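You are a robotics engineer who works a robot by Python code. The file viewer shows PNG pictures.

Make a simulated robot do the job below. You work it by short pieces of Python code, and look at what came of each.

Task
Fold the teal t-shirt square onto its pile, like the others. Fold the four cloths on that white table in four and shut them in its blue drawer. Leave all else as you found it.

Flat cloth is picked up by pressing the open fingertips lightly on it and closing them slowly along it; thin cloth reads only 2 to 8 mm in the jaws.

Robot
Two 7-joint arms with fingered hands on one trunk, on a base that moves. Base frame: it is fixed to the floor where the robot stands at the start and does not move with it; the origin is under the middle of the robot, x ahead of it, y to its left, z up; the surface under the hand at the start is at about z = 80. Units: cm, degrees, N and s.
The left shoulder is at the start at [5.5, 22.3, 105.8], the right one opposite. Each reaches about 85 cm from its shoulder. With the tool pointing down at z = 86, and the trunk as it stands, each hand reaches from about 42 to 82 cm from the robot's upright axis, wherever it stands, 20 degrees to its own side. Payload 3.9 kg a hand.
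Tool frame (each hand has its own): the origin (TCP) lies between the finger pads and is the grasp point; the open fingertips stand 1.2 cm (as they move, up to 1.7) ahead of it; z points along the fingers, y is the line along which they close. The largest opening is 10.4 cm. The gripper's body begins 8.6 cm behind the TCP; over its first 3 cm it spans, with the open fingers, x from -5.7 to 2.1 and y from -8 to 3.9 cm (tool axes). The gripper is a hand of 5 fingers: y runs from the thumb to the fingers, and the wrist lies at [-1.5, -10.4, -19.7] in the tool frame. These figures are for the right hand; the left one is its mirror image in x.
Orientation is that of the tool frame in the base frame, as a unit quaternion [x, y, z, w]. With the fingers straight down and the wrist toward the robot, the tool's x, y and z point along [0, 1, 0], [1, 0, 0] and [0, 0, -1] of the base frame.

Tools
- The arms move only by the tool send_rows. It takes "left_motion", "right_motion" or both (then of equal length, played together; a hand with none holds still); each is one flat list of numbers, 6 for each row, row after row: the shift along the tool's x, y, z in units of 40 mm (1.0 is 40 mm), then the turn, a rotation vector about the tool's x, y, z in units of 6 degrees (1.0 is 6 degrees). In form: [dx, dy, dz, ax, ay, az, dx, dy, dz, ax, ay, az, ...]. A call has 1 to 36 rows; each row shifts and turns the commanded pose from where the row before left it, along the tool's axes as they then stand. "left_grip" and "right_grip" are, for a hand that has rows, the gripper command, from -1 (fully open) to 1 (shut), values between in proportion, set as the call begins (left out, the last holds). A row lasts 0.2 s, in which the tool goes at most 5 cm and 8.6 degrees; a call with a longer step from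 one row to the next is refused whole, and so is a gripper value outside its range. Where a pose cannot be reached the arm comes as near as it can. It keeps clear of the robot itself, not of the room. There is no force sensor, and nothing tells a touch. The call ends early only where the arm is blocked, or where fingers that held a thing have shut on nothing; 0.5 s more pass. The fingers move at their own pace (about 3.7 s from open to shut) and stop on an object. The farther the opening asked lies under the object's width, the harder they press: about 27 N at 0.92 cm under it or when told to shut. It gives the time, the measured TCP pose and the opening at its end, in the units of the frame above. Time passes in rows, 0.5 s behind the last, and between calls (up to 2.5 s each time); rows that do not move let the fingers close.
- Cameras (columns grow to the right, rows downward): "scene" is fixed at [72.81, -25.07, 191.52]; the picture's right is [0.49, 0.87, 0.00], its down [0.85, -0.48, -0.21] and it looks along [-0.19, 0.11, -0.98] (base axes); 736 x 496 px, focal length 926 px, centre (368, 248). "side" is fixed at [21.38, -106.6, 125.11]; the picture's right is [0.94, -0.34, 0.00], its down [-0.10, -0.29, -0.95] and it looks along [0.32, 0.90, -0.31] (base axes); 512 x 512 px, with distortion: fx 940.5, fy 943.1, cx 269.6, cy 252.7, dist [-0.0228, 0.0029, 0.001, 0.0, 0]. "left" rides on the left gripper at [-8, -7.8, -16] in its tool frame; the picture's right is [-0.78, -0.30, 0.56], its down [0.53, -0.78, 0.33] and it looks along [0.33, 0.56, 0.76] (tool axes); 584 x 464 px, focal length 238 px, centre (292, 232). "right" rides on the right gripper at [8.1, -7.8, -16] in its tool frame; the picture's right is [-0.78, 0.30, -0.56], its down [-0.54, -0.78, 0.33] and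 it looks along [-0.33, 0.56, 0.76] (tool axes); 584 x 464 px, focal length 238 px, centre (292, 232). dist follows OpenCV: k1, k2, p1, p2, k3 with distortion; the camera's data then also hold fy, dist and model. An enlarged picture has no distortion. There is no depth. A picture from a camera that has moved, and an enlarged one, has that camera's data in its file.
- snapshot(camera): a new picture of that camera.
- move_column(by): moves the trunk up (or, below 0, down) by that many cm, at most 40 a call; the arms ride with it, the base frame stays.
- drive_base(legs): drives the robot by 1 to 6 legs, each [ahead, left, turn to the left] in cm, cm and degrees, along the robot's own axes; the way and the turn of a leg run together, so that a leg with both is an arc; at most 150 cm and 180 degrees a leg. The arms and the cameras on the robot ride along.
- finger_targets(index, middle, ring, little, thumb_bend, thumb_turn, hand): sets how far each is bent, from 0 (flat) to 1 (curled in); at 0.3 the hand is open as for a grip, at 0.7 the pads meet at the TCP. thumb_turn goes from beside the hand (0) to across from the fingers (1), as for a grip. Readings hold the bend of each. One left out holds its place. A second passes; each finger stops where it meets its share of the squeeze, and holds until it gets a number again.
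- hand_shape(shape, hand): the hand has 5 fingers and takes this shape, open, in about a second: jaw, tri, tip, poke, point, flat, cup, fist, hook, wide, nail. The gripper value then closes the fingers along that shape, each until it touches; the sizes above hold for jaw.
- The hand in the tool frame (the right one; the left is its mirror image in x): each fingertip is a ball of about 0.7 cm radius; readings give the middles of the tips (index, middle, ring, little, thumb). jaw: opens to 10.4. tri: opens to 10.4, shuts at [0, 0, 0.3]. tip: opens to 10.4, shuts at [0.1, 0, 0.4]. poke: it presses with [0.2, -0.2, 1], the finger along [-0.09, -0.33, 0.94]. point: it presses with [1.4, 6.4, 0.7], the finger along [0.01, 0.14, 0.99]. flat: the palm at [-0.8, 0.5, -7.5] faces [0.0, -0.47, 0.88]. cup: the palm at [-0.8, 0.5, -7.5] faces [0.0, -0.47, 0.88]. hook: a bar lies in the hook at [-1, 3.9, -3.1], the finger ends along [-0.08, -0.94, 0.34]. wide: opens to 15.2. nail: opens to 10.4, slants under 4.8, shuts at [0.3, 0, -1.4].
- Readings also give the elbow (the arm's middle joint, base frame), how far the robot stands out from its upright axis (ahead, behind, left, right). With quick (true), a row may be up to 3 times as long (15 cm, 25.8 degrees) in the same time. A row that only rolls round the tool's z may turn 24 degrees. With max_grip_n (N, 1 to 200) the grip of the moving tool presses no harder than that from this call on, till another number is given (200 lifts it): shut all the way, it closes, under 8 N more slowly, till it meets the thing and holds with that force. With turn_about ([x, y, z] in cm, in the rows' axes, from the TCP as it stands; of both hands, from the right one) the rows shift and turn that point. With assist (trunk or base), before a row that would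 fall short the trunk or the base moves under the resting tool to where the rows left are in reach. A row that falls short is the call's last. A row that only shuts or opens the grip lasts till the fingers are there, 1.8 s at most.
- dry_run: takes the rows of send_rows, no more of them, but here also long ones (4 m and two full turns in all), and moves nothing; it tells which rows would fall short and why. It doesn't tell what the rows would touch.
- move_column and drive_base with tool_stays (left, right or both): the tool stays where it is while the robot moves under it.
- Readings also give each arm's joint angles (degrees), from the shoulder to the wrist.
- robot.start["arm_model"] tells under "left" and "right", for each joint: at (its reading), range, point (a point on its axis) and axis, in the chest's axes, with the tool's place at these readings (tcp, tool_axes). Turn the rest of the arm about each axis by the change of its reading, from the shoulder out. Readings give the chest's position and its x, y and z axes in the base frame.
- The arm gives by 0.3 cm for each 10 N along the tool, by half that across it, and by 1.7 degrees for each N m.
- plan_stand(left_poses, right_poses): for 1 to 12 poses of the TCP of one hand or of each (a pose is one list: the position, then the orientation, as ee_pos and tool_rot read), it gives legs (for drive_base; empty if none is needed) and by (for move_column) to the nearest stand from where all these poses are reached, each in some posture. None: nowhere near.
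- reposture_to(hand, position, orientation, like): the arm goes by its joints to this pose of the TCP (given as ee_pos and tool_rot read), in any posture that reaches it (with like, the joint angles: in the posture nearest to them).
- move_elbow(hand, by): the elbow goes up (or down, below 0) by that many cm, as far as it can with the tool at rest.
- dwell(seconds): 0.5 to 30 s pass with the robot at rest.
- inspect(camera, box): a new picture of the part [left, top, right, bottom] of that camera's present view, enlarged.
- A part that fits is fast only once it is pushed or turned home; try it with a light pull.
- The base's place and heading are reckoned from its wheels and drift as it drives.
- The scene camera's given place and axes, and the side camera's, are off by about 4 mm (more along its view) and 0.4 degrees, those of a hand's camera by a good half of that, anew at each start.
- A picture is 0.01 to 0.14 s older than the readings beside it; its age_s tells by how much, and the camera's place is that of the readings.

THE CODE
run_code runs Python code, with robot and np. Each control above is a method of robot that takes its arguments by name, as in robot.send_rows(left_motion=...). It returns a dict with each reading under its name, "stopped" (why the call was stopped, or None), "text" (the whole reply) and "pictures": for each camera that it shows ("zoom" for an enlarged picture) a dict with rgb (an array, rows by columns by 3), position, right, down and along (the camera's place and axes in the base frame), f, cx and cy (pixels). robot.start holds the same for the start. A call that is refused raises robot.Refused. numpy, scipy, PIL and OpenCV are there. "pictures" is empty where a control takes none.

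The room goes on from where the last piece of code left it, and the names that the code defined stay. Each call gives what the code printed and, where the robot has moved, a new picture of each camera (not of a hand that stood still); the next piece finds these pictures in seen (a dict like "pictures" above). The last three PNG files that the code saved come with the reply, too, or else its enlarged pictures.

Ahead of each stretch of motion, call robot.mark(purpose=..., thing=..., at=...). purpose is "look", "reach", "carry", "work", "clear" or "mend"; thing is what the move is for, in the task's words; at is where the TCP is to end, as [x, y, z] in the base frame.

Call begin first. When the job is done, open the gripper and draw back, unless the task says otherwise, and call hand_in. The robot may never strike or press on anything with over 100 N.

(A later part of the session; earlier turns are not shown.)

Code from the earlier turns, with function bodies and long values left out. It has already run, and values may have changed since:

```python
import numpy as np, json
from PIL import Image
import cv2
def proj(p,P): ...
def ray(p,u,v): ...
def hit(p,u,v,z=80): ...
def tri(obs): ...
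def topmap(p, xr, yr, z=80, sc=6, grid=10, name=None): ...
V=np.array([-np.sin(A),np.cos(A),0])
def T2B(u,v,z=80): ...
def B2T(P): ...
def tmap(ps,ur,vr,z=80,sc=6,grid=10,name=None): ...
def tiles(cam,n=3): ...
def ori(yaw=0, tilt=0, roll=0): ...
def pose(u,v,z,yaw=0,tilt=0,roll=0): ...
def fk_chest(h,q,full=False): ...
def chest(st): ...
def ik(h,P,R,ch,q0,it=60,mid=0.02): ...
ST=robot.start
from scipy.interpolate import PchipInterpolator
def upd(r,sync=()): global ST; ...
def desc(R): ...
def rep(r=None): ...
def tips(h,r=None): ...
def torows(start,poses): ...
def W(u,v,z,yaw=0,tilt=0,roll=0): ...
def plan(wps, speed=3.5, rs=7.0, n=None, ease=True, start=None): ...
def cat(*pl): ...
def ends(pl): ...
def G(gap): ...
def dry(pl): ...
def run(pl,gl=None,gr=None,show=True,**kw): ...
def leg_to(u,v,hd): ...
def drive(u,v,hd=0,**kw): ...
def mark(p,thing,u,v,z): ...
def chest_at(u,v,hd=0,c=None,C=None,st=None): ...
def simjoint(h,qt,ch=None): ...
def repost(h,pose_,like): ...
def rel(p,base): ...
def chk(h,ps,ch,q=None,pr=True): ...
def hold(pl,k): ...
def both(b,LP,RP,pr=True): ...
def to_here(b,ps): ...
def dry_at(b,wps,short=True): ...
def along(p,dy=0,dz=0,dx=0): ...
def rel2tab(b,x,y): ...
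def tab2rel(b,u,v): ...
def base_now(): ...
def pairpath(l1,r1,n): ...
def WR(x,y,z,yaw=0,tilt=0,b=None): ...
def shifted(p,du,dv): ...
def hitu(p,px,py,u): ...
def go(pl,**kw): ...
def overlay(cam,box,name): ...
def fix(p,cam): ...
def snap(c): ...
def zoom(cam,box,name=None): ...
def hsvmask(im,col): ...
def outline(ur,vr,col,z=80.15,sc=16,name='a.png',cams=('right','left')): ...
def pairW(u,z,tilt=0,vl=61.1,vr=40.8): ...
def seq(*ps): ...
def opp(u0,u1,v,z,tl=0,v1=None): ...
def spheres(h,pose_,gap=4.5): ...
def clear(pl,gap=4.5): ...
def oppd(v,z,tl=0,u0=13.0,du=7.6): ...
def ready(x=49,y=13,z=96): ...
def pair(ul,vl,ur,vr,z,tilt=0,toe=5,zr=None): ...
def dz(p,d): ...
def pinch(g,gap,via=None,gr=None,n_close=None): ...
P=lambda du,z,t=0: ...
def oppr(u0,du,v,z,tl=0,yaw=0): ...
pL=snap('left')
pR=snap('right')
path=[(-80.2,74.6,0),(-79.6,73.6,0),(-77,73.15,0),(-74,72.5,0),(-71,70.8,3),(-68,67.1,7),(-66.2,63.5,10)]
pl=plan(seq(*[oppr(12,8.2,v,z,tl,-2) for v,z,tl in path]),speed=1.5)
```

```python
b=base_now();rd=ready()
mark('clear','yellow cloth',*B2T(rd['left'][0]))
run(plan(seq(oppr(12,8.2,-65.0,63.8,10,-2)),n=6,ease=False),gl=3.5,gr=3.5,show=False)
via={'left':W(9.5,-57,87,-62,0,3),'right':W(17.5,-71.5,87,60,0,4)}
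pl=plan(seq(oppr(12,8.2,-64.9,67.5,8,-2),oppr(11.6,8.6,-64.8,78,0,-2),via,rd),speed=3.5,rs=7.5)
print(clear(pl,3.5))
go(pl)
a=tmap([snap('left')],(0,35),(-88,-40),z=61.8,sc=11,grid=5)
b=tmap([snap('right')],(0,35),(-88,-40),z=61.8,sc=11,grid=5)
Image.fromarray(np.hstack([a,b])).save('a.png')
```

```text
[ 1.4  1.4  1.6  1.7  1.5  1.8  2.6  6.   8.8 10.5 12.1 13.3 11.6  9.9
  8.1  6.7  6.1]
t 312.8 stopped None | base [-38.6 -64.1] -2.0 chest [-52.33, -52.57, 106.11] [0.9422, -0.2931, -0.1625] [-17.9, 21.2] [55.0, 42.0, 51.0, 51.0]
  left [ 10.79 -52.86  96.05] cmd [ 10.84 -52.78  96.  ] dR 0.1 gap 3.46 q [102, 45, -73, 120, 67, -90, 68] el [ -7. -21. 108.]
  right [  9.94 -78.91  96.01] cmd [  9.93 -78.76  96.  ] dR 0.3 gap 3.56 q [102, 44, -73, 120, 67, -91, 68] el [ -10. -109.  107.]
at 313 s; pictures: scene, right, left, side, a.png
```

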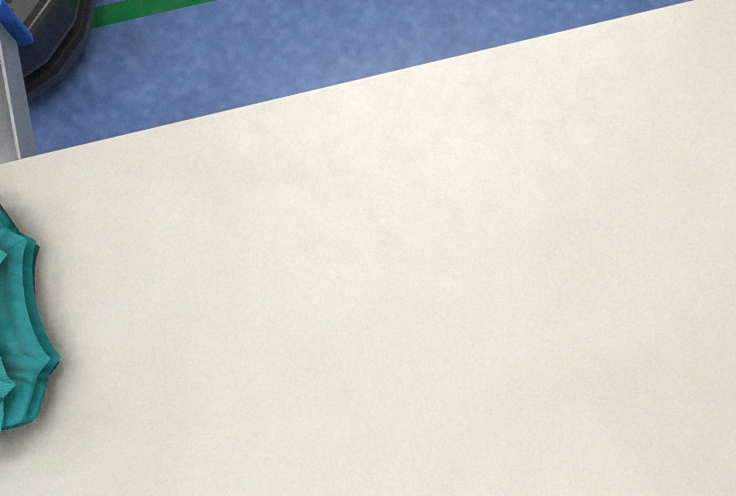

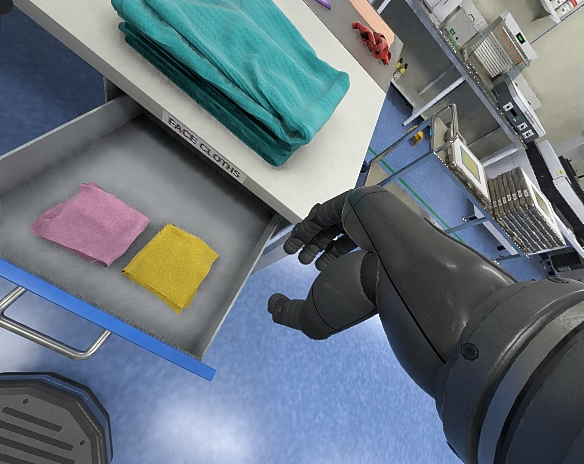

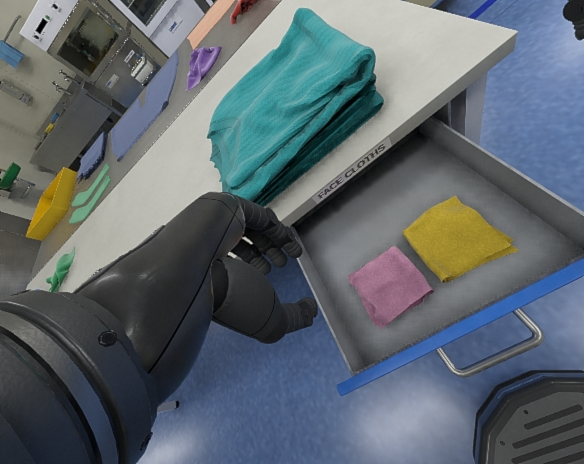

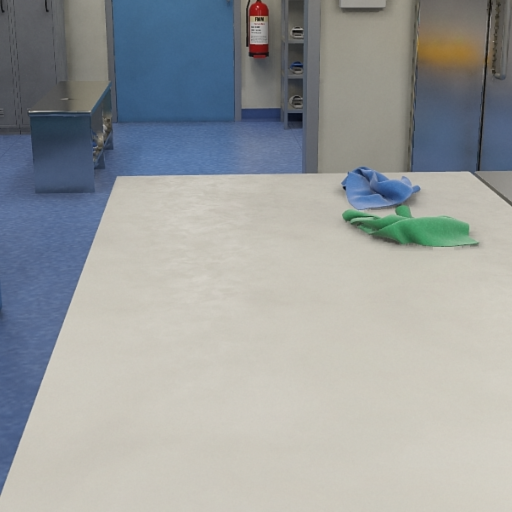

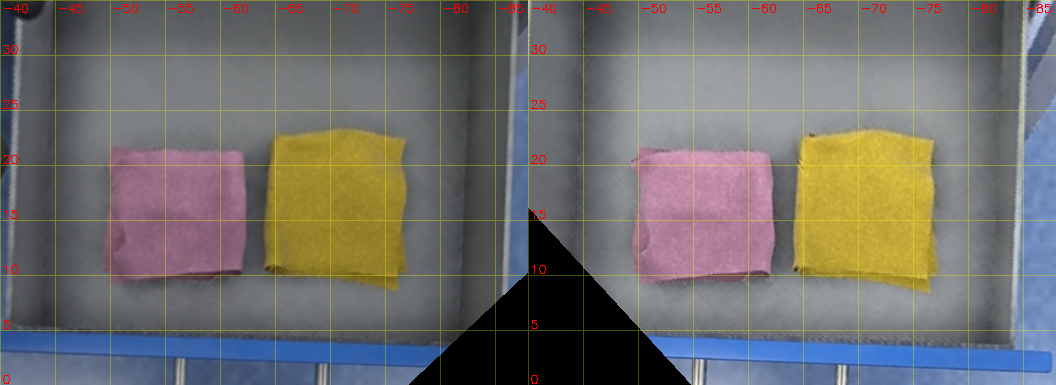

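```python
p1=zoom('side',[335,170,485,280],'a.png');p2=zoom('side',[335,145,425,225],'b.png')
ps=snap('side')
for nm,x,y,z in[('g near tip',344,215,82),('g far right',478,243,80),('g left tip',403,206,82),('g front',420,246,80),('b right corner',352,208,80),('b far',420,188,81),('b left',362,168,83)]:
    print(nm,B2T(hit(ps,x,y,z)).round(1))
```

```text
g near tip [73.2 55.6 82. ]
g far right [93.4 44.5 80. ]
g left tip [84.5 60.7 82. ]
g front [83.7 43.6 80. ]
b right corner [76.6 67.3 80. ]
b far [91.5 77.3 81. ]
b left [81.7 86.7 83. ]
at 313 s; pictures: a.png, b.png
```

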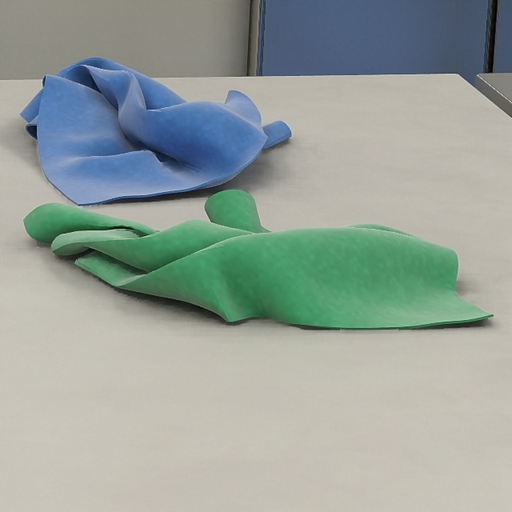

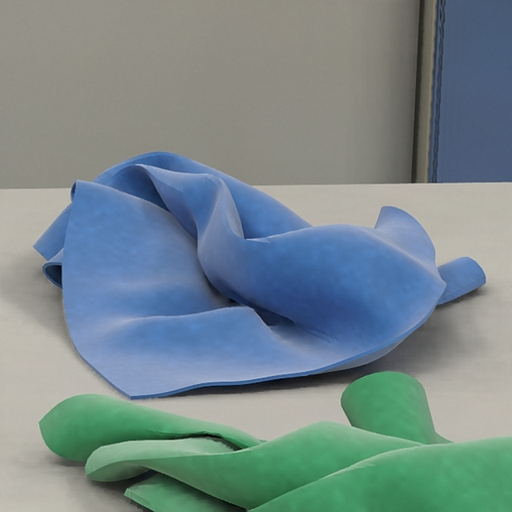

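```python
mark('reach','green cloth',57,57,96)
drive(8,57,0)
tl_=tiles('left',3);tr_=tiles('right',3)
a=tmap(tl_,(62,104),(36,96),z=81,sc=12,grid=5,name='a.png')
b=tmap(tr_,(62,104),(36,96),z=81,sc=12,grid=5,name='b.png')
```

```text
t 319.5 stopped None | base [ 8.4 59.5] -0.6 chest [25.44, 54.6, 106.11] [0.95, -0.2667, -0.1623] [-17.9, 21.2] [55.0, 42.0, 51.0, 51.0]
  left [57.42 72.25 96.06] cmd [57.42 72.25 96.06] dR 0.0 gap 3.46 q [102, 45, -73, 120, 67, -90, 68] el [ 39. 103. 108.]
  right [57.24 46.21 96.  ] cmd [57.24 46.21 96.  ] dR 0.0 gap 3.56 q [102, 44, -73, 120, 67, -91, 68] el [ 38.  15. 107.]
at 320 s; pictures: scene, right, left, side, a.png, b.png
```

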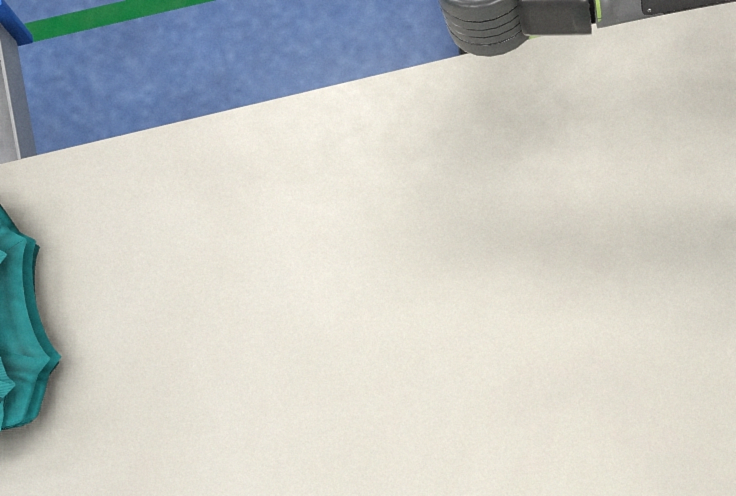

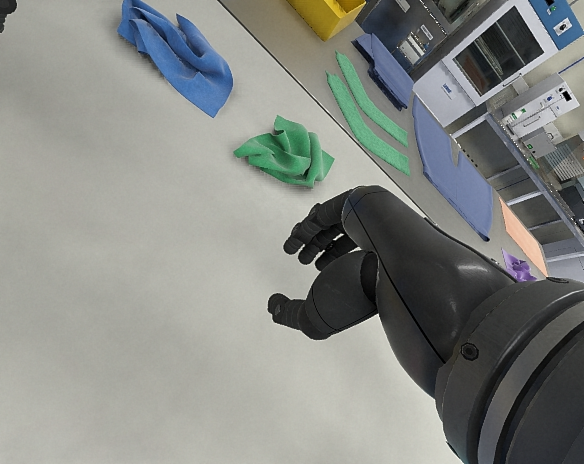

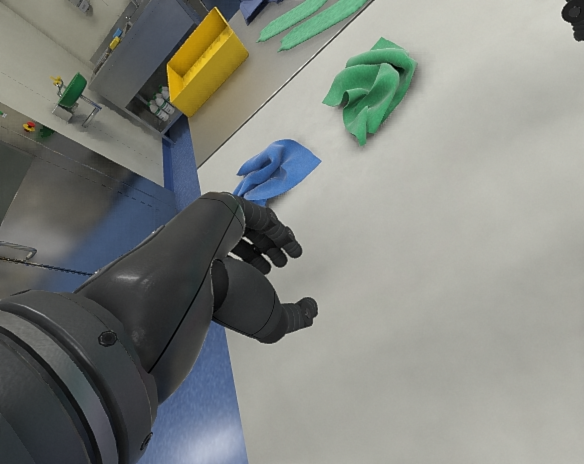

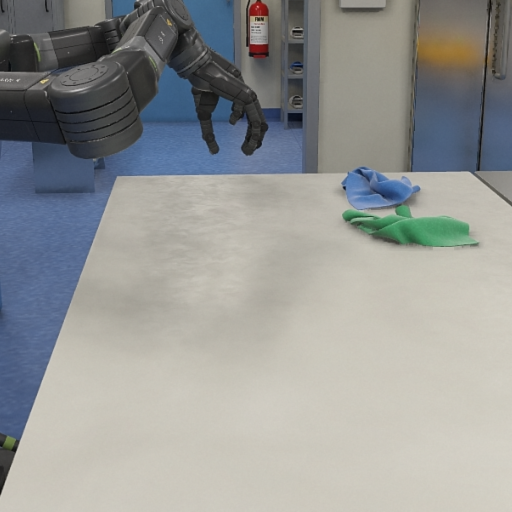

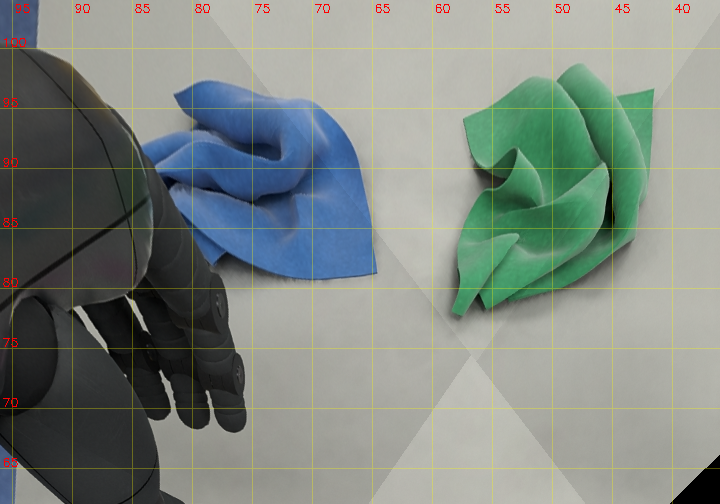

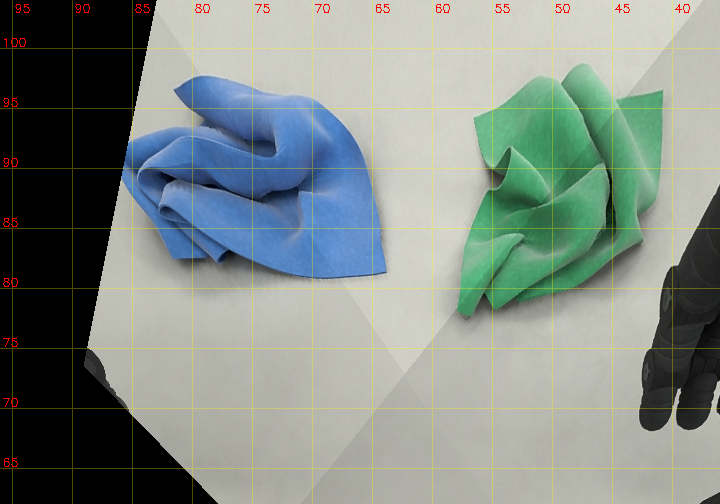

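```python
gL=zoom('left',[310,30,440,155],'a.png');gR=zoom('right',[225,100,345,200],'b.png');gS=zoom('side',[338,190,424,260],'c.png')
```

```text
at 320 s; pictures: a.png, b.png, c.png
```

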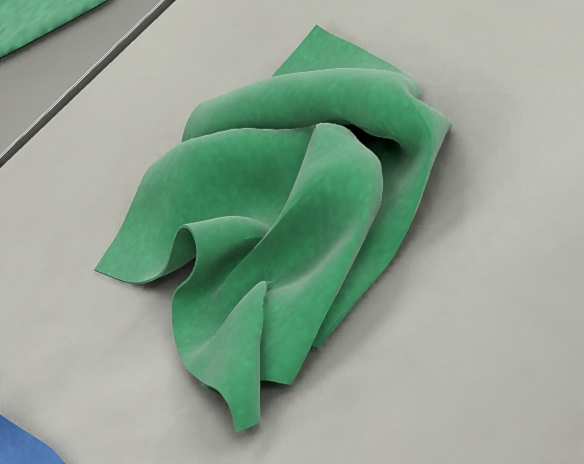

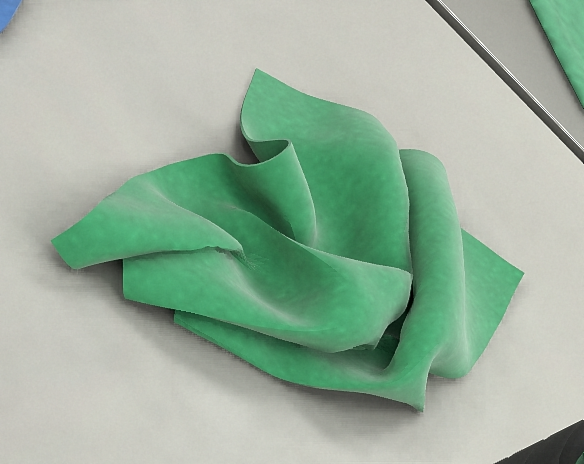

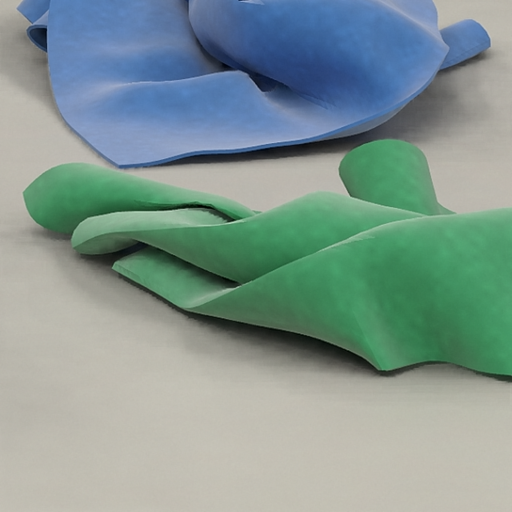

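```python
ps=snap('side')
for y in (60,150,250,350):
    d=ray(ps,0,y);P0=ps['position']
    for v in (45,59,75):
        t=(v-P0@V)/(d@V);print(y,v,B2T(P0+t*d).round(1),end=' | ')
    print()
zoom('side',[0,0,200,512],'a.png')
print(B2T(tri([(gL,317,25),(gR,524,272)])[0]),tri([(gL,317,25),(gR,524,272)])[1])
print(B2T(tri([(gL,95,270),(gR,255,68)])[0]),tri([(gL,95,270),(gR,255,68)])[1])
print(B2T(tri([(gL,318,348),(gR,174,320)])[0]),tri([(gL,318,348),(gR,174,320)])[1])
print(B2T(tri([(gL,186,224),(gR,288,141)])[0]))
print(B2T(hit(ps,478,243,80.2)))
print([k for k in ST if not k.startswith(('left','right'))])
```

```text
60 45 [ 20.   45.  109.7] | 60 59 [ 17.2  59.  108.2] | 60 75 [ 14.   75.  106.4] | 
150 45 [18.9 45.  96.3] | 150 59 [16.  59.  93.5] | 150 75 [12.6 75.  90.2] | 
250 45 [17.5 45.  80.5] | 250 59 [14.5 59.  76.2] | 250 75 [11.  75.  71.2] | 
350 45 [16.1 45.  63.7] | 350 59 [12.9 59.  57.7] | 350 75 [ 9.2 75.  50.7] | 
[99.37994474 40.05046064 79.13882249] [np.float64(0.01), np.float64(0.01)]
[97.19657431 56.82062517 78.83939813] [np.float64(0.03), np.float64(0.03)]
[80.84019199 52.83292309 78.92231864] [np.float64(0.02), np.float64(0.02)]
[89.1982001  53.50577775 82.80412056]
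[93.2029348  43.87597713 80.2       ]
['stopped', 'text', 'time_s', 'trunk travel left (down, up)', 'robot x, y, heading', 'stands out', 'chest position', 'chest axes', 'pictures']
at 320 s; pictures: a.png
```

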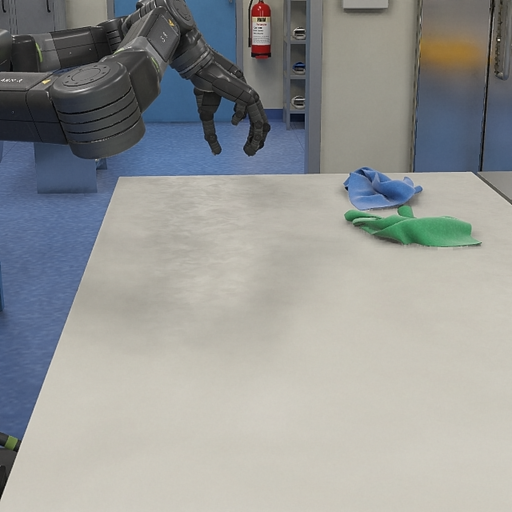

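```python
gL2=zoom('left',[320,78,392,150]);gR2=zoom('right',[228,108,300,172])
def show(p,name,s=1.6,step=50):
    im=cv2.resize(p['rgb'],None,fx=s,fy=s,interpolation=cv2.INTER_CUBIC).copy()
    h,w=p['rgb'].shape[:2]
    for x in range(0,w,step):
        im[::4,int(x*s)]=(255,0,0);cv2.putText(im,str(x),(int(x*s)+2,12),0,.45,(255,0,0),1)
    for y in range(0,h,step):
        im[int(y*s),::4]=(255,0,0);cv2.putText(im,str(y),(2,int(y*s)-2),0,.45,(255,0,0),1)
    Image.fromarray(im).save(name)
show(gL2,'a.png');show(gR2,'b.png')
```

```text
at 320 s; pictures: a.png, b.png
```

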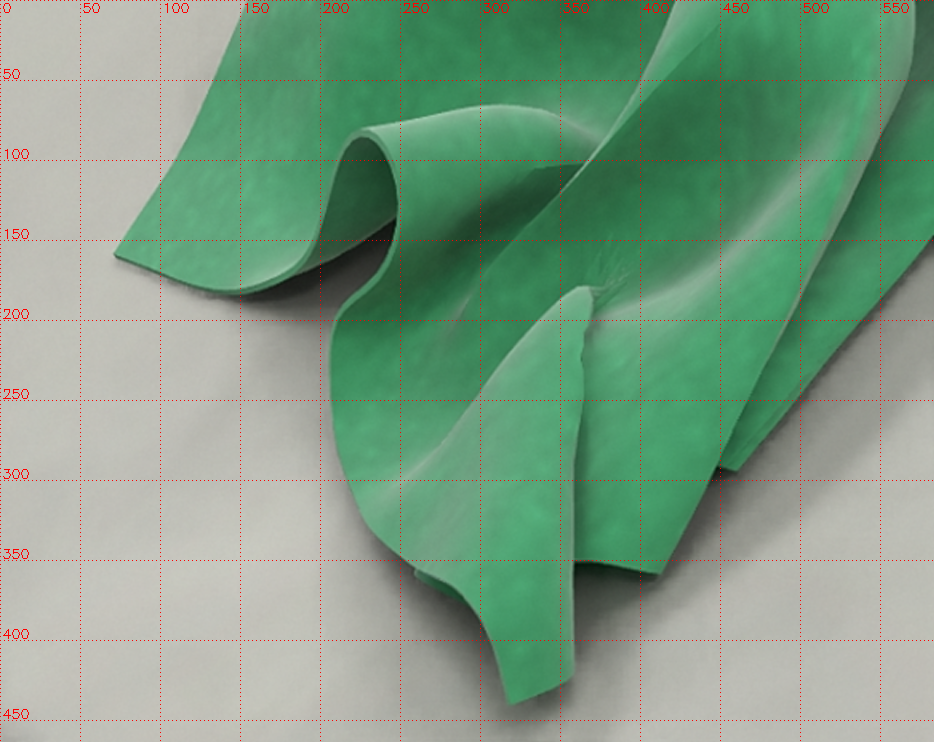

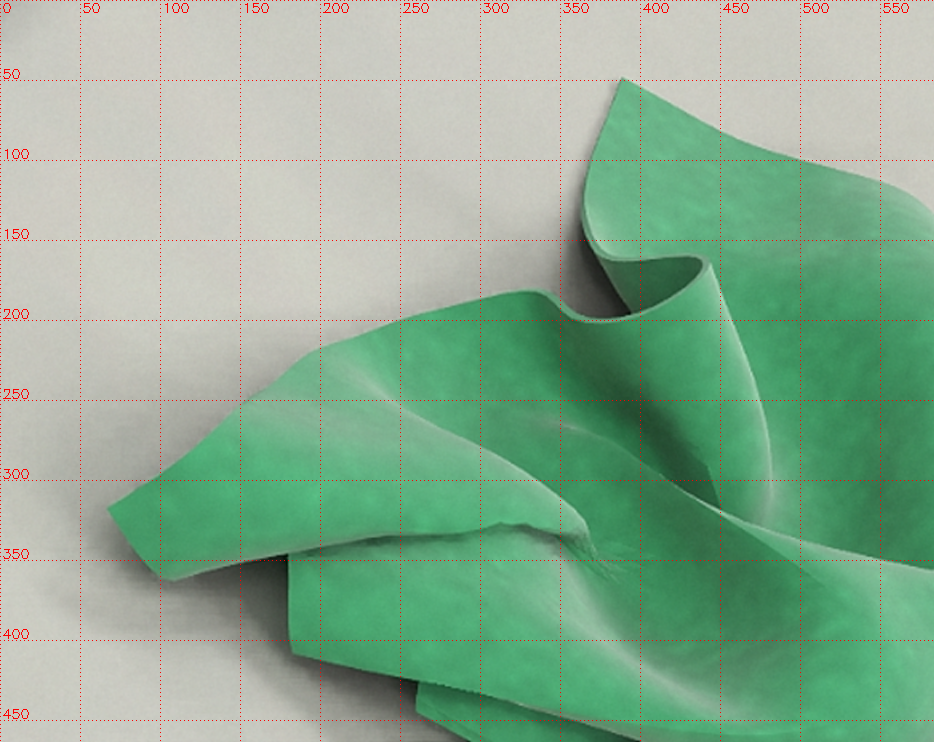

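```python
def curve3(p1,c1,p2,c2,n=120):
    # match two polylines of one edge by monotone least ray distance
    def rs(c):
        c=np.array(c,float);s=np.r_[0,np.cumsum(np.linalg.norm(np.diff(c,axis=0),axis=1))];t=np.linspace(0,s[-1],n)
        return np.stack([PchipInterpolator(s,c[:,i])(t) for i in(0,1)],1)
    a,b=rs(c1),rs(c2)
    da=np.array([ray(p1,*x) for x in a]);db=np.array([ray(p2,*x) for x in b]);w=p2['position']-p1['position']
    N=np.cross(da[:,None],db[None]);C=np.abs((N@w)/np.linalg.norm(N,axis=2))**2+0.002
    D=np.full((n+1,n+1),1e9);D[0,0]=0
    for i in range(n):
        for j in range(n): D[i+1,j+1]=C[i,j]+min(D[i,j],D[i,j+1],D[i+1,j])
    i=j=n;pa=[]
    while i>0 and j>0:
        pa.append((i-1,j-1));k=np.argmin([D[i-1,j-1],D[i-1,j],D[i,j-1]]);i,j=[(i-1,j-1),(i-1,j),(i,j-1)][k]
    X=np.array([B2T(tri([(p1,*a[i]),(p2,*b[j])])[0]) for i,j in pa[::-1]])
    from scipy.ndimage import gaussian_filter1d
    X=gaussian_filter1d(X,1.5,axis=0,mode='nearest')
    return X,np.r_[0,np.cumsum(np.linalg.norm(np.diff(X,axis=0),axis=1))]
cL=[(72,160),(110,175),(145,181),(175,175),(195,155),(207,115),(217,88),(228,82),(242,97),(249,130),(242,165),(225,183),(209,203),(207,250),(216,295),(232,330),(258,352),(285,367),(303,395),(318,439)]
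cR=[(389,49),(372,88),(365,125),(370,150),(385,162),(415,160),(435,160),(441,167),(425,183),(395,197),(365,200),(347,190),(332,182),(290,189),(240,202),(195,219),(150,253),(110,289),(68,318)]
X,s=curve3(gL2,cL,gR2,cR)
for t in np.arange(0,s[-1],2).tolist()+[s[-1]]:
    i=np.argmin(abs(s-t));print(round(t,1),X[i].round(1))
print('tip fold',B2T(tri([(gL2,357,423),(gR2,105,363)])[0]).round(1),'pleat2',B2T(tri([(gL2,412,358),(gR2,182,409)])[0]).round(1),'C',B2T(tri([(gL2,460,294),(gR2,261,441)])[0]).round(1),'apex',B2T(tri([(gL2,368,180),(gR2,366,333)])[0]).round(1))
```

```text
0.0 [97.5 56.8 78.6]
2.0 [95.5 56.4 78.7]
4.0 [93.7 55.7 78.7]
6.0 [91.9 55.1 79.6]
8.0 [90.9 54.4 80.7]
10.0 [90.2 53.4 82.1]
12.0 [88.4 53.8 81.7]
14.0 [88.9 54.7 80.5]
16.0 [88.6 56.1 79.6]
18.0 [86.9 57.  79.4]
20.0 [85.1 57.5 79.6]
22.0 [83.  57.6 80.2]
24.0 [81.3 57.6 80.8]
26.0 [79.5 57.9 80.2]
26.4 [79.2 58.1 79.9]
tip fold [79.6 56.9 78.9] pleat2 [80.1 54.8 79. ] C [80.8 52.8 79. ] apex [85.5 52.3 80. ]
at 320 s; pictures: none, as the robot has not moved
```

```python
hov={'left':W(75.5,58.6,87,-80,0,20),'right':W(68,40,91,10,0,3)}
mark('reach','green cloth',78,57.6,81.8)
pl=plan(seq({'left':W(66,66,93,-45,0,10),'right':W(63,43,94,8,0,3)},hov),speed=3.8,rs=7.5)
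print(clear(pl,3.2));print(dry(pl))
print(dry(cat(pl,plan(seq({'left':W(78.2,57.6,81.8,-80,0,20),'right':hov['right']}),start=ends(pl)))))
```

```text
[ 6.3  6.8  7.4  8.   8.8  9.5 10.5 11.5 12.6 12.2 11.5 11.2]
every row is in reach
left fingertips at the last pose, as now bent (base frame): [[87.6, 34.4, 86.4], [89.2, 34.3, 87.0], [90.6, 34.1, 87.8], [91.6, 33.8, 89.6], [88.6, 39.3, 86.7]]
right fingertips at the last pose, as now bent (base frame): [[78.7, 21.2, 90.6], [78.6, 19.5, 90.6], [78.4, 17.8, 90.9], [78.5, 16.3, 92.0], [73.7, 21.1, 90.7]]
every row is in reach
left fingertips at the last pose, as now bent (base frame): [[90.0, 32.7, 81.2], [91.6, 32.6, 81.8], [92.9, 32.5, 82.6], [94.0, 32.2, 84.4], [90.9, 37.7, 81.5]]
right fingertips at the last pose, as now bent (base frame): [[78.7, 21.2, 90.6], [78.6, 19.5, 90.6], [78.4, 17.8, 90.9], [78.5, 16.3, 92.0], [73.7, 21.1, 90.7]]
at 320 s; pictures: scene, side
```

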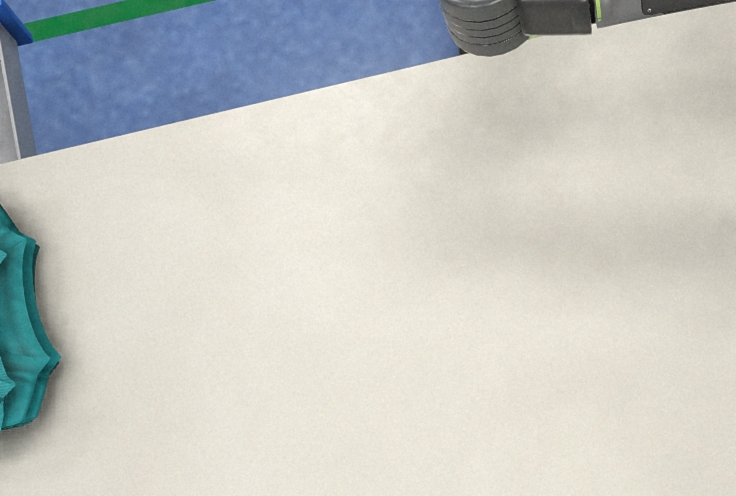

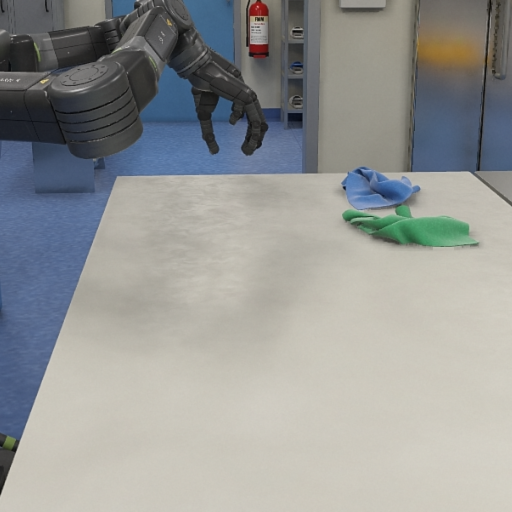

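```python
go(pl,gl=3.2,gr=5)
cl=snap('left');cr=snap('right')
def around(cam,P,r=45):
    p=snap(cam);uv,_=proj(p,T2B(*P));x,y=uv
    x=int(np.clip(x,r*1.26,p['rgb'].shape[1]-r*1.26));y=int(np.clip(y,r,p['rgb'].shape[0]-r))
    k=1.26 if cam in('left','right') else 1
    return zoom(cam,[int(x-r*k),y-r,int(x+r*k),y+r])
zL=around('left',(79.5,56,81),50);zR=around('right',(79.5,56,81),45)
show(zL,'a.png');show(zR,'b.png')
```

```text
t 323.2 stopped None | base [ 8.4 59.5] -0.6 chest [25.5, 54.54, 106.19] [0.95, -0.2667, -0.1622] [-17.9, 21.2] [72.0, 42.0, 37.0, 52.0]
  left [75.55 58.7  86.98] cmd [75.5 58.6 87. ] dR 0.3 gap 3.28 q [92, 16, -74, 63, 85, -58, -42] el [ 46.  88. 102.]
  right [68.08 40.   91.05] cmd [68. 40. 91.] dR 0.3 gap 4.9 q [94, 46, -73, 98, 66, -73, 42] el [ 38.  15. 104.]
at 323 s; pictures: scene, right, left, side, a.png, b.png
```

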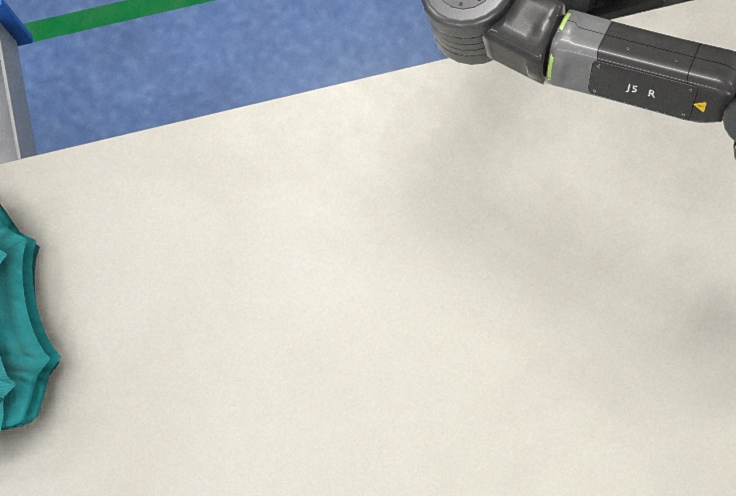

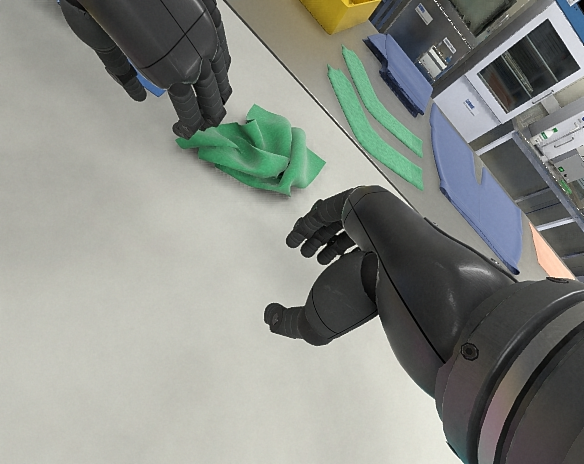

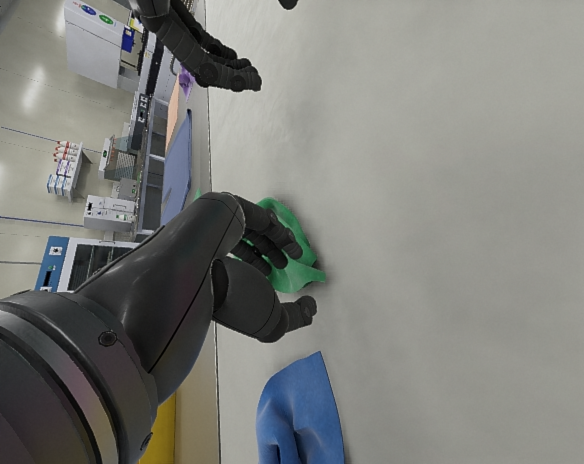

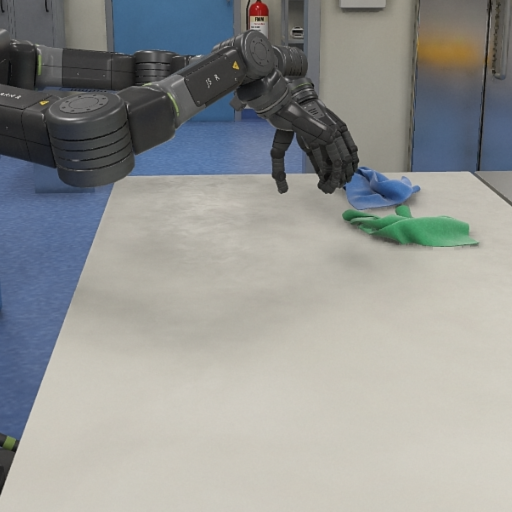

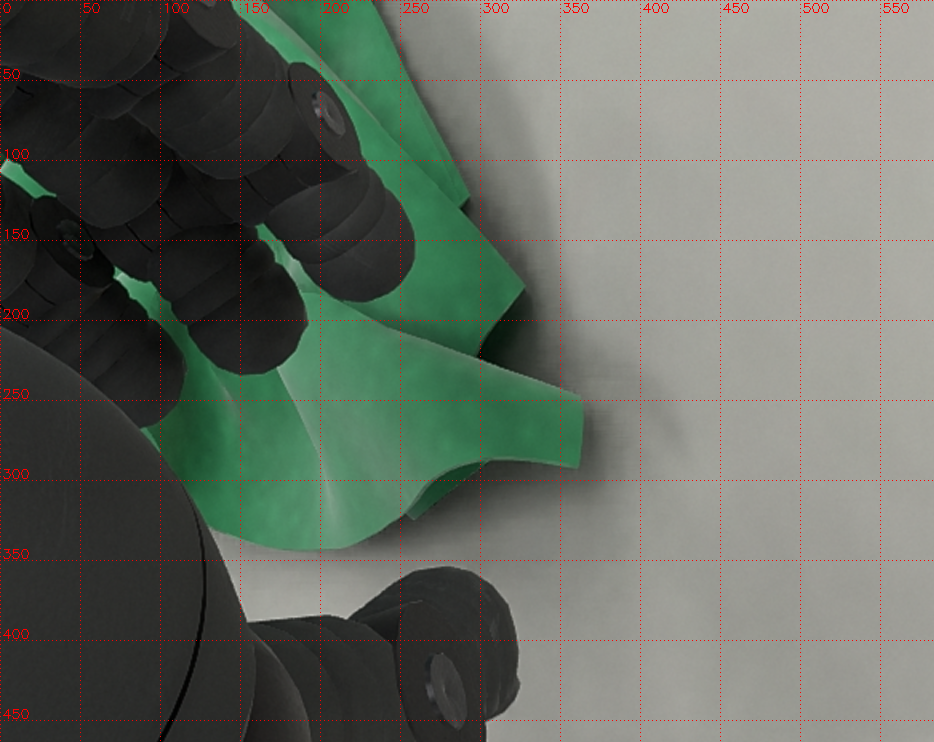

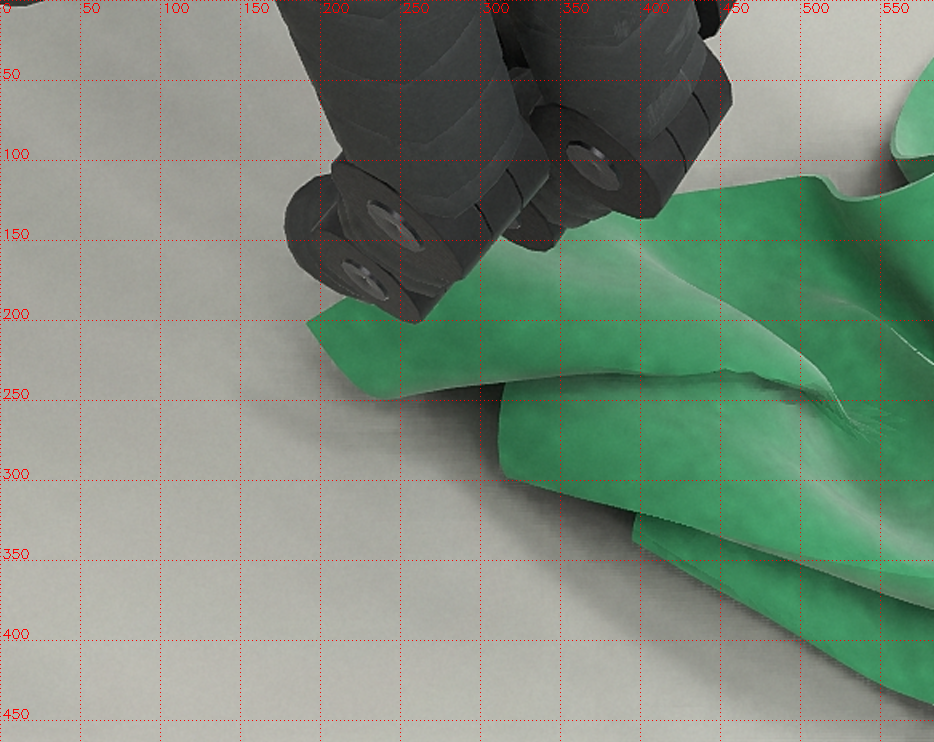

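```python
for nm,a,b_,c,d in[('D',(361,292),(191,202),(318,439),(68,318)),('fold1',(364,249),(236,249),(357,423),(105,363)),('pleat2',(328,178),(315,297),(412,358),(182,409)),('C',(292,126),(395,337),(460,294),(261,441))]:
    X,e=tri([(zL,*a),(zR,*b_)]);X4,e4=tri([(zL,*a),(zR,*b_),(gL2,*c),(gR2,*d)]);print(nm,B2T(X).round(2),e,B2T(X4).round(2),e4)
print('under fold',B2T(hit(zL,258,324,80.5)).round(1),'ridge',B2T(hit(zL,290,288,82.5)).round(1))
zS=zoom('side',[338,190,424,260])
for nm,x,y in[('D',24,192),('fold1 low',45,230),('top',75,164),('pleat2',72,243),('C',114,266)]:
    d=ray(zS,x,y);P0=zS['position']
    print(nm,[B2T(P0+d*(v-P0@V)/(d@V)).round(1) for v in (56,58,60)])
```

```text
D [78.07 57.99 80.96] [np.float64(0.06), np.float64(0.06)] [78.29 58.07 80.75] [np.float64(0.17), np.float64(0.04), np.float64(0.24), np.float64(0.12)]
fold1 [78.4  56.84 80.17] [np.float64(0.1), np.float64(0.1)] [78.63 56.91 79.94] [np.float64(0.21), np.float64(0.06), np.float64(0.26), np.float64(0.14)]
pleat2 [78.86 54.81 80.21] [np.float64(0.07), np.float64(0.07)] [79.07 54.87 79.99] [np.float64(0.19), np.float64(0.04), np.float64(0.27), np.float64(0.11)]
C [79.77 52.9  80.  ] [np.float64(0.03), np.float64(0.03)] [79.95 52.94 79.83] [np.float64(0.14), np.float64(0.03), np.float64(0.22), np.float64(0.12)]
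under fold [82.1 57.4 80.5] ridge [78.6 57.7 82.5]
D [array([72.9, 56. , 82. ]), array([73.3, 58. , 81.5]), array([73.6, 60. , 80.9])]
fold1 low [array([73.6, 56. , 80.9]), array([73.9, 58. , 80.3]), array([74.2, 60. , 79.7])]
top [array([74.4, 56. , 82.8]), array([74.7, 58. , 82.3]), array([75.1, 60. , 81.7])]
pleat2 [array([74.4, 56. , 80.5]), array([74.7, 58. , 79.9]), array([75.1, 60. , 79.3])]
C [array([75.6, 56. , 79.8]), array([76. , 58. , 79.2]), array([76.3, 60. , 78.6])]
at 323 s; pictures: 570_zoom.png
```

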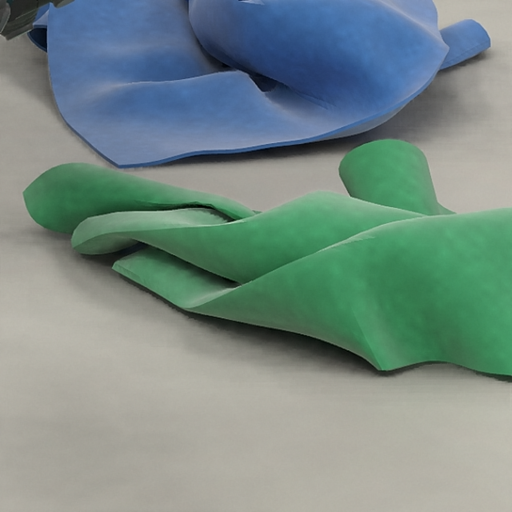

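```python
gD={'left':W(79.1,57.85,81.55,-82,0,20)}
pl=plan(seq({'left':W(78.7,57.9,84,-82,0,20)},gD),speed=1.8)
go(pl,gl=2.7)
print(tips('left'))
zL=around('left',(79.5,57,81),50);zR=around('right',(79.5,57,81),45)
Image.fromarray(np.hstack([zL['rgb'],zR['rgb']])).save('a.png')
```

```text
t 324.8 stopped None | base [ 8.4 59.5] -0.6 chest [25.51, 54.51, 106.19] [0.95, -0.2666, -0.1624] [-17.9, 21.2] [76.0, 42.0, 32.0, 52.0]
  left [79.18 57.93 81.53] cmd [79.1  57.85 81.55] dR 0.2 gap 2.83 q [88, 7, -72, 45, 88, -55, -58] el [ 46.  84. 100.]
  right [68.07 40.05 91.05] cmd [68. 40. 91.] dR 0.3 gap 4.9 q [94, 46, -73, 98, 66, -74, 42] el [ 38.  15. 104.]
[[79.06 55.93 80.95]
 [80.67 55.99 81.52]
 [81.98 56.24 82.34]
 [82.95 56.17 84.07]
 [78.92 60.16 81.29]]
at 325 s; pictures: scene, left, side, a.png
```

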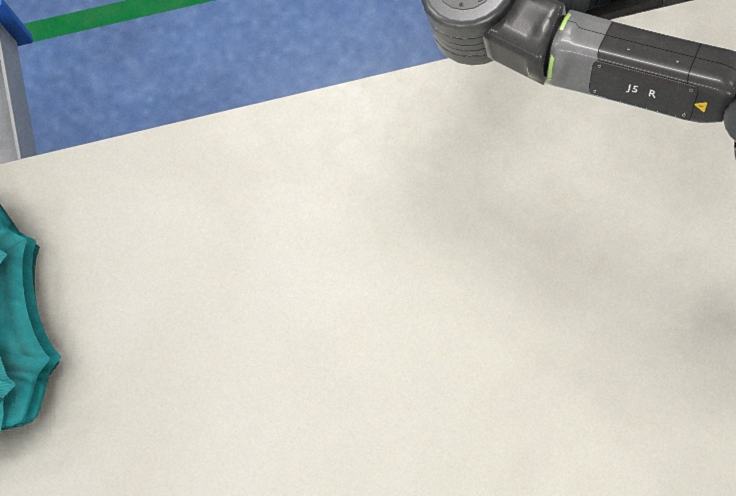

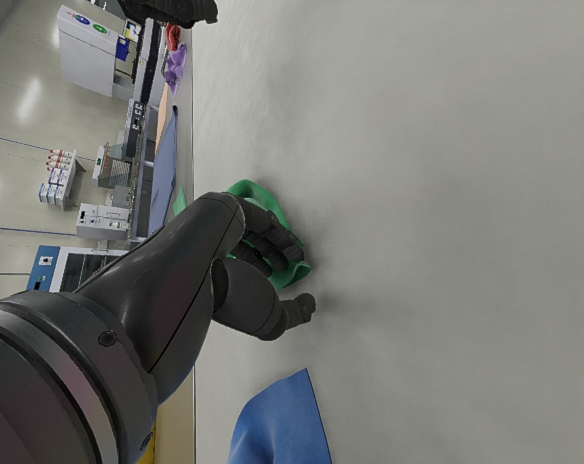

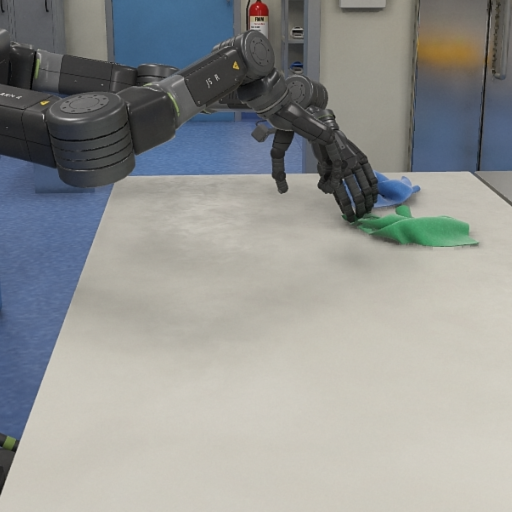

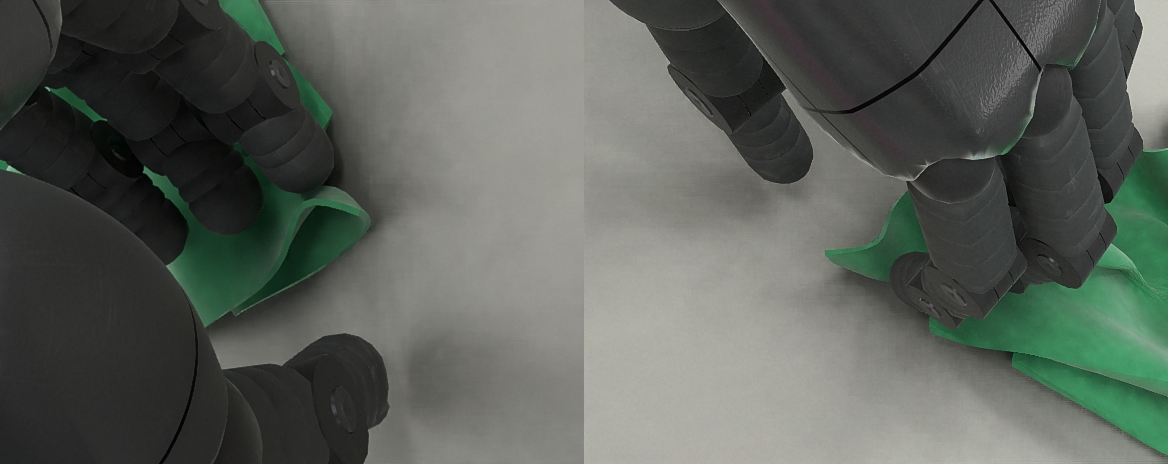

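```python
run(hold(seq({'left':W(79.1,57.7,81.5,-82,0,20)}),6),gl=0,max_grip_n=8)
print(np.array(ST['left_fingertips']))
zL=around('left',(79.5,57,81),40);zR=around('right',(79.5,57,81),45)
Image.fromarray(np.hstack([zL['rgb'],zR['rgb']])).save('a.png')
```

```text
t 326.7 stopped None | base [ 8.4 59.5] -0.6 chest [25.5, 54.51, 106.19] [0.95, -0.2666, -0.1624] [-17.9, 21.2] [75.0, 42.0, 32.0, 52.0]
  left [79.15 57.79 81.42] cmd [79.1 57.7 81.5] dR 0.2 gap 0.0 q [88, 7, -72, 44, 88, -55, -58] el [ 46.  84. 100.]
  right [68.07 40.06 91.04] cmd [68. 40. 91.] dR 0.3 gap 4.9 q [94, 46, -73, 98, 66, -74, 42] el [ 38.  15. 104.]
[[-0.58 -0.08  0.27]
 [ 1.09  0.2   0.36]
 [ 2.73 -0.04  0.08]
 [ 4.17  0.1  -1.23]
 [ 0.21 -0.77  0.42]]
at 327 s; pictures: scene, left, side, a.png
```

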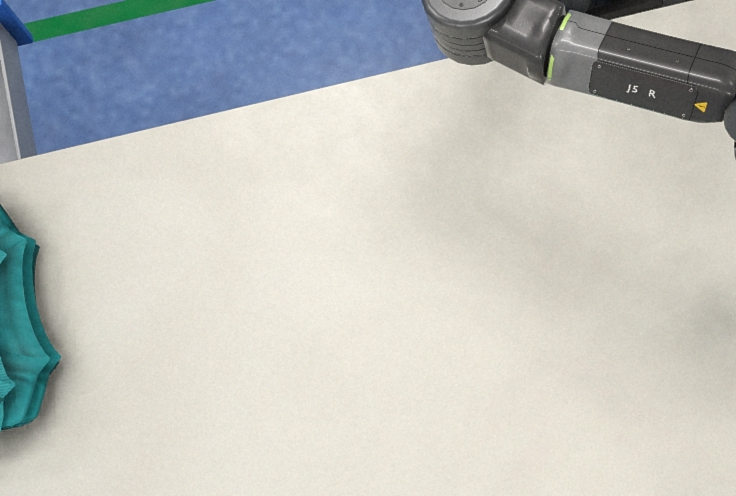

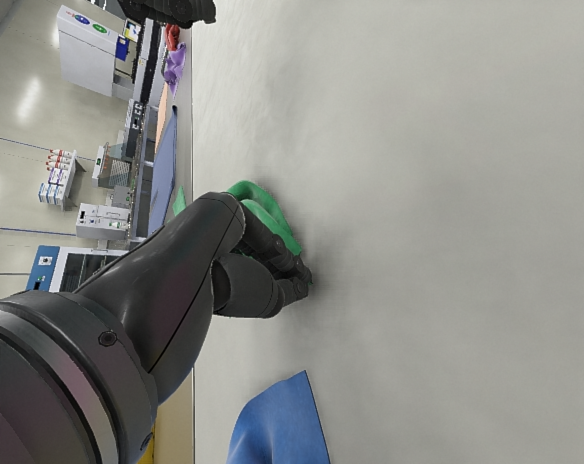

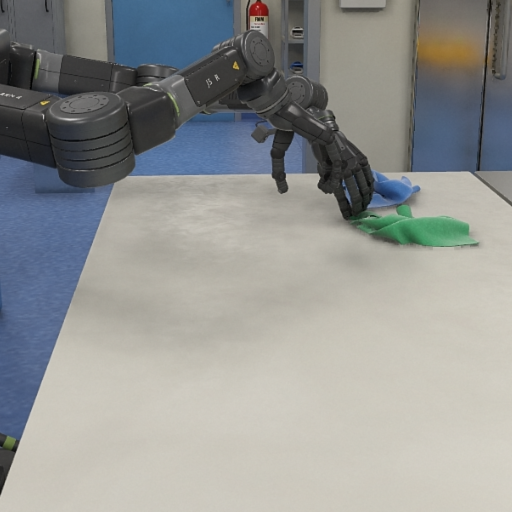

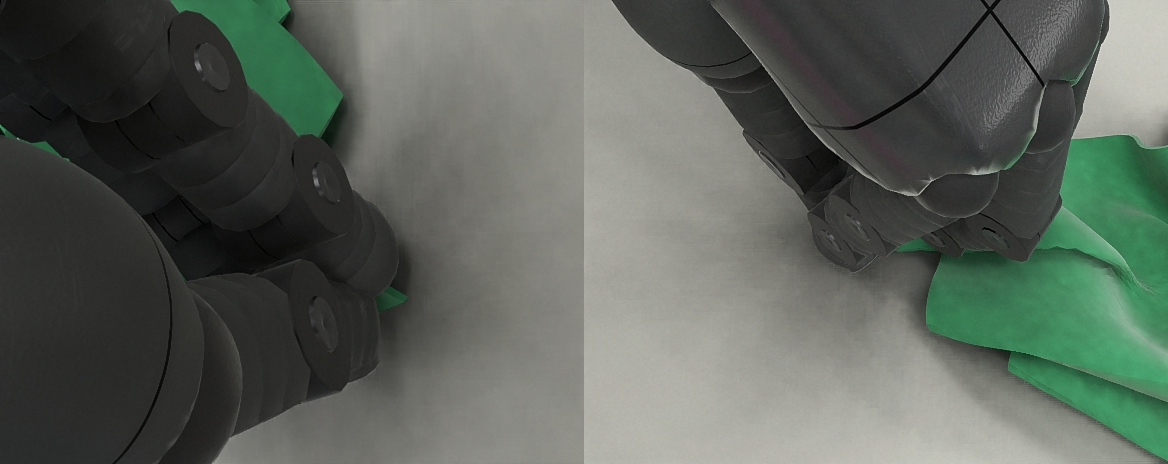

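```python
mark('work','green cloth',70,66,88)
go(plan(seq({'left':W(78.0,59,85.5,-78,0,18)}),speed=1.5))
zL=around('left',(79.5,57,83),50);zR=around('right',(79.5,57,83),45)
Image.fromarray(np.hstack([zL['rgb'],zR['rgb']])).save('a.png')
```

```text
t 328.3 stopped None | base [ 8.4 59.5] -0.6 chest [25.53, 54.52, 106.13] [0.9499, -0.2666, -0.1633] [-17.9, 21.2] [74.0, 42.0, 34.0, 52.0]
  left [78.06 59.12 85.45] cmd [78.  59.  85.5] dR 0.2 gap 0.0 q [92, 12, -74, 52, 88, -57, -48] el [ 46.  86. 102.]
  right [68.07 40.04 91.03] cmd [68. 40. 91.] dR 0.3 gap 4.9 q [94, 46, -73, 98, 66, -74, 42] el [ 38.  15. 104.]
at 329 s; pictures: scene, left, side, a.png
```

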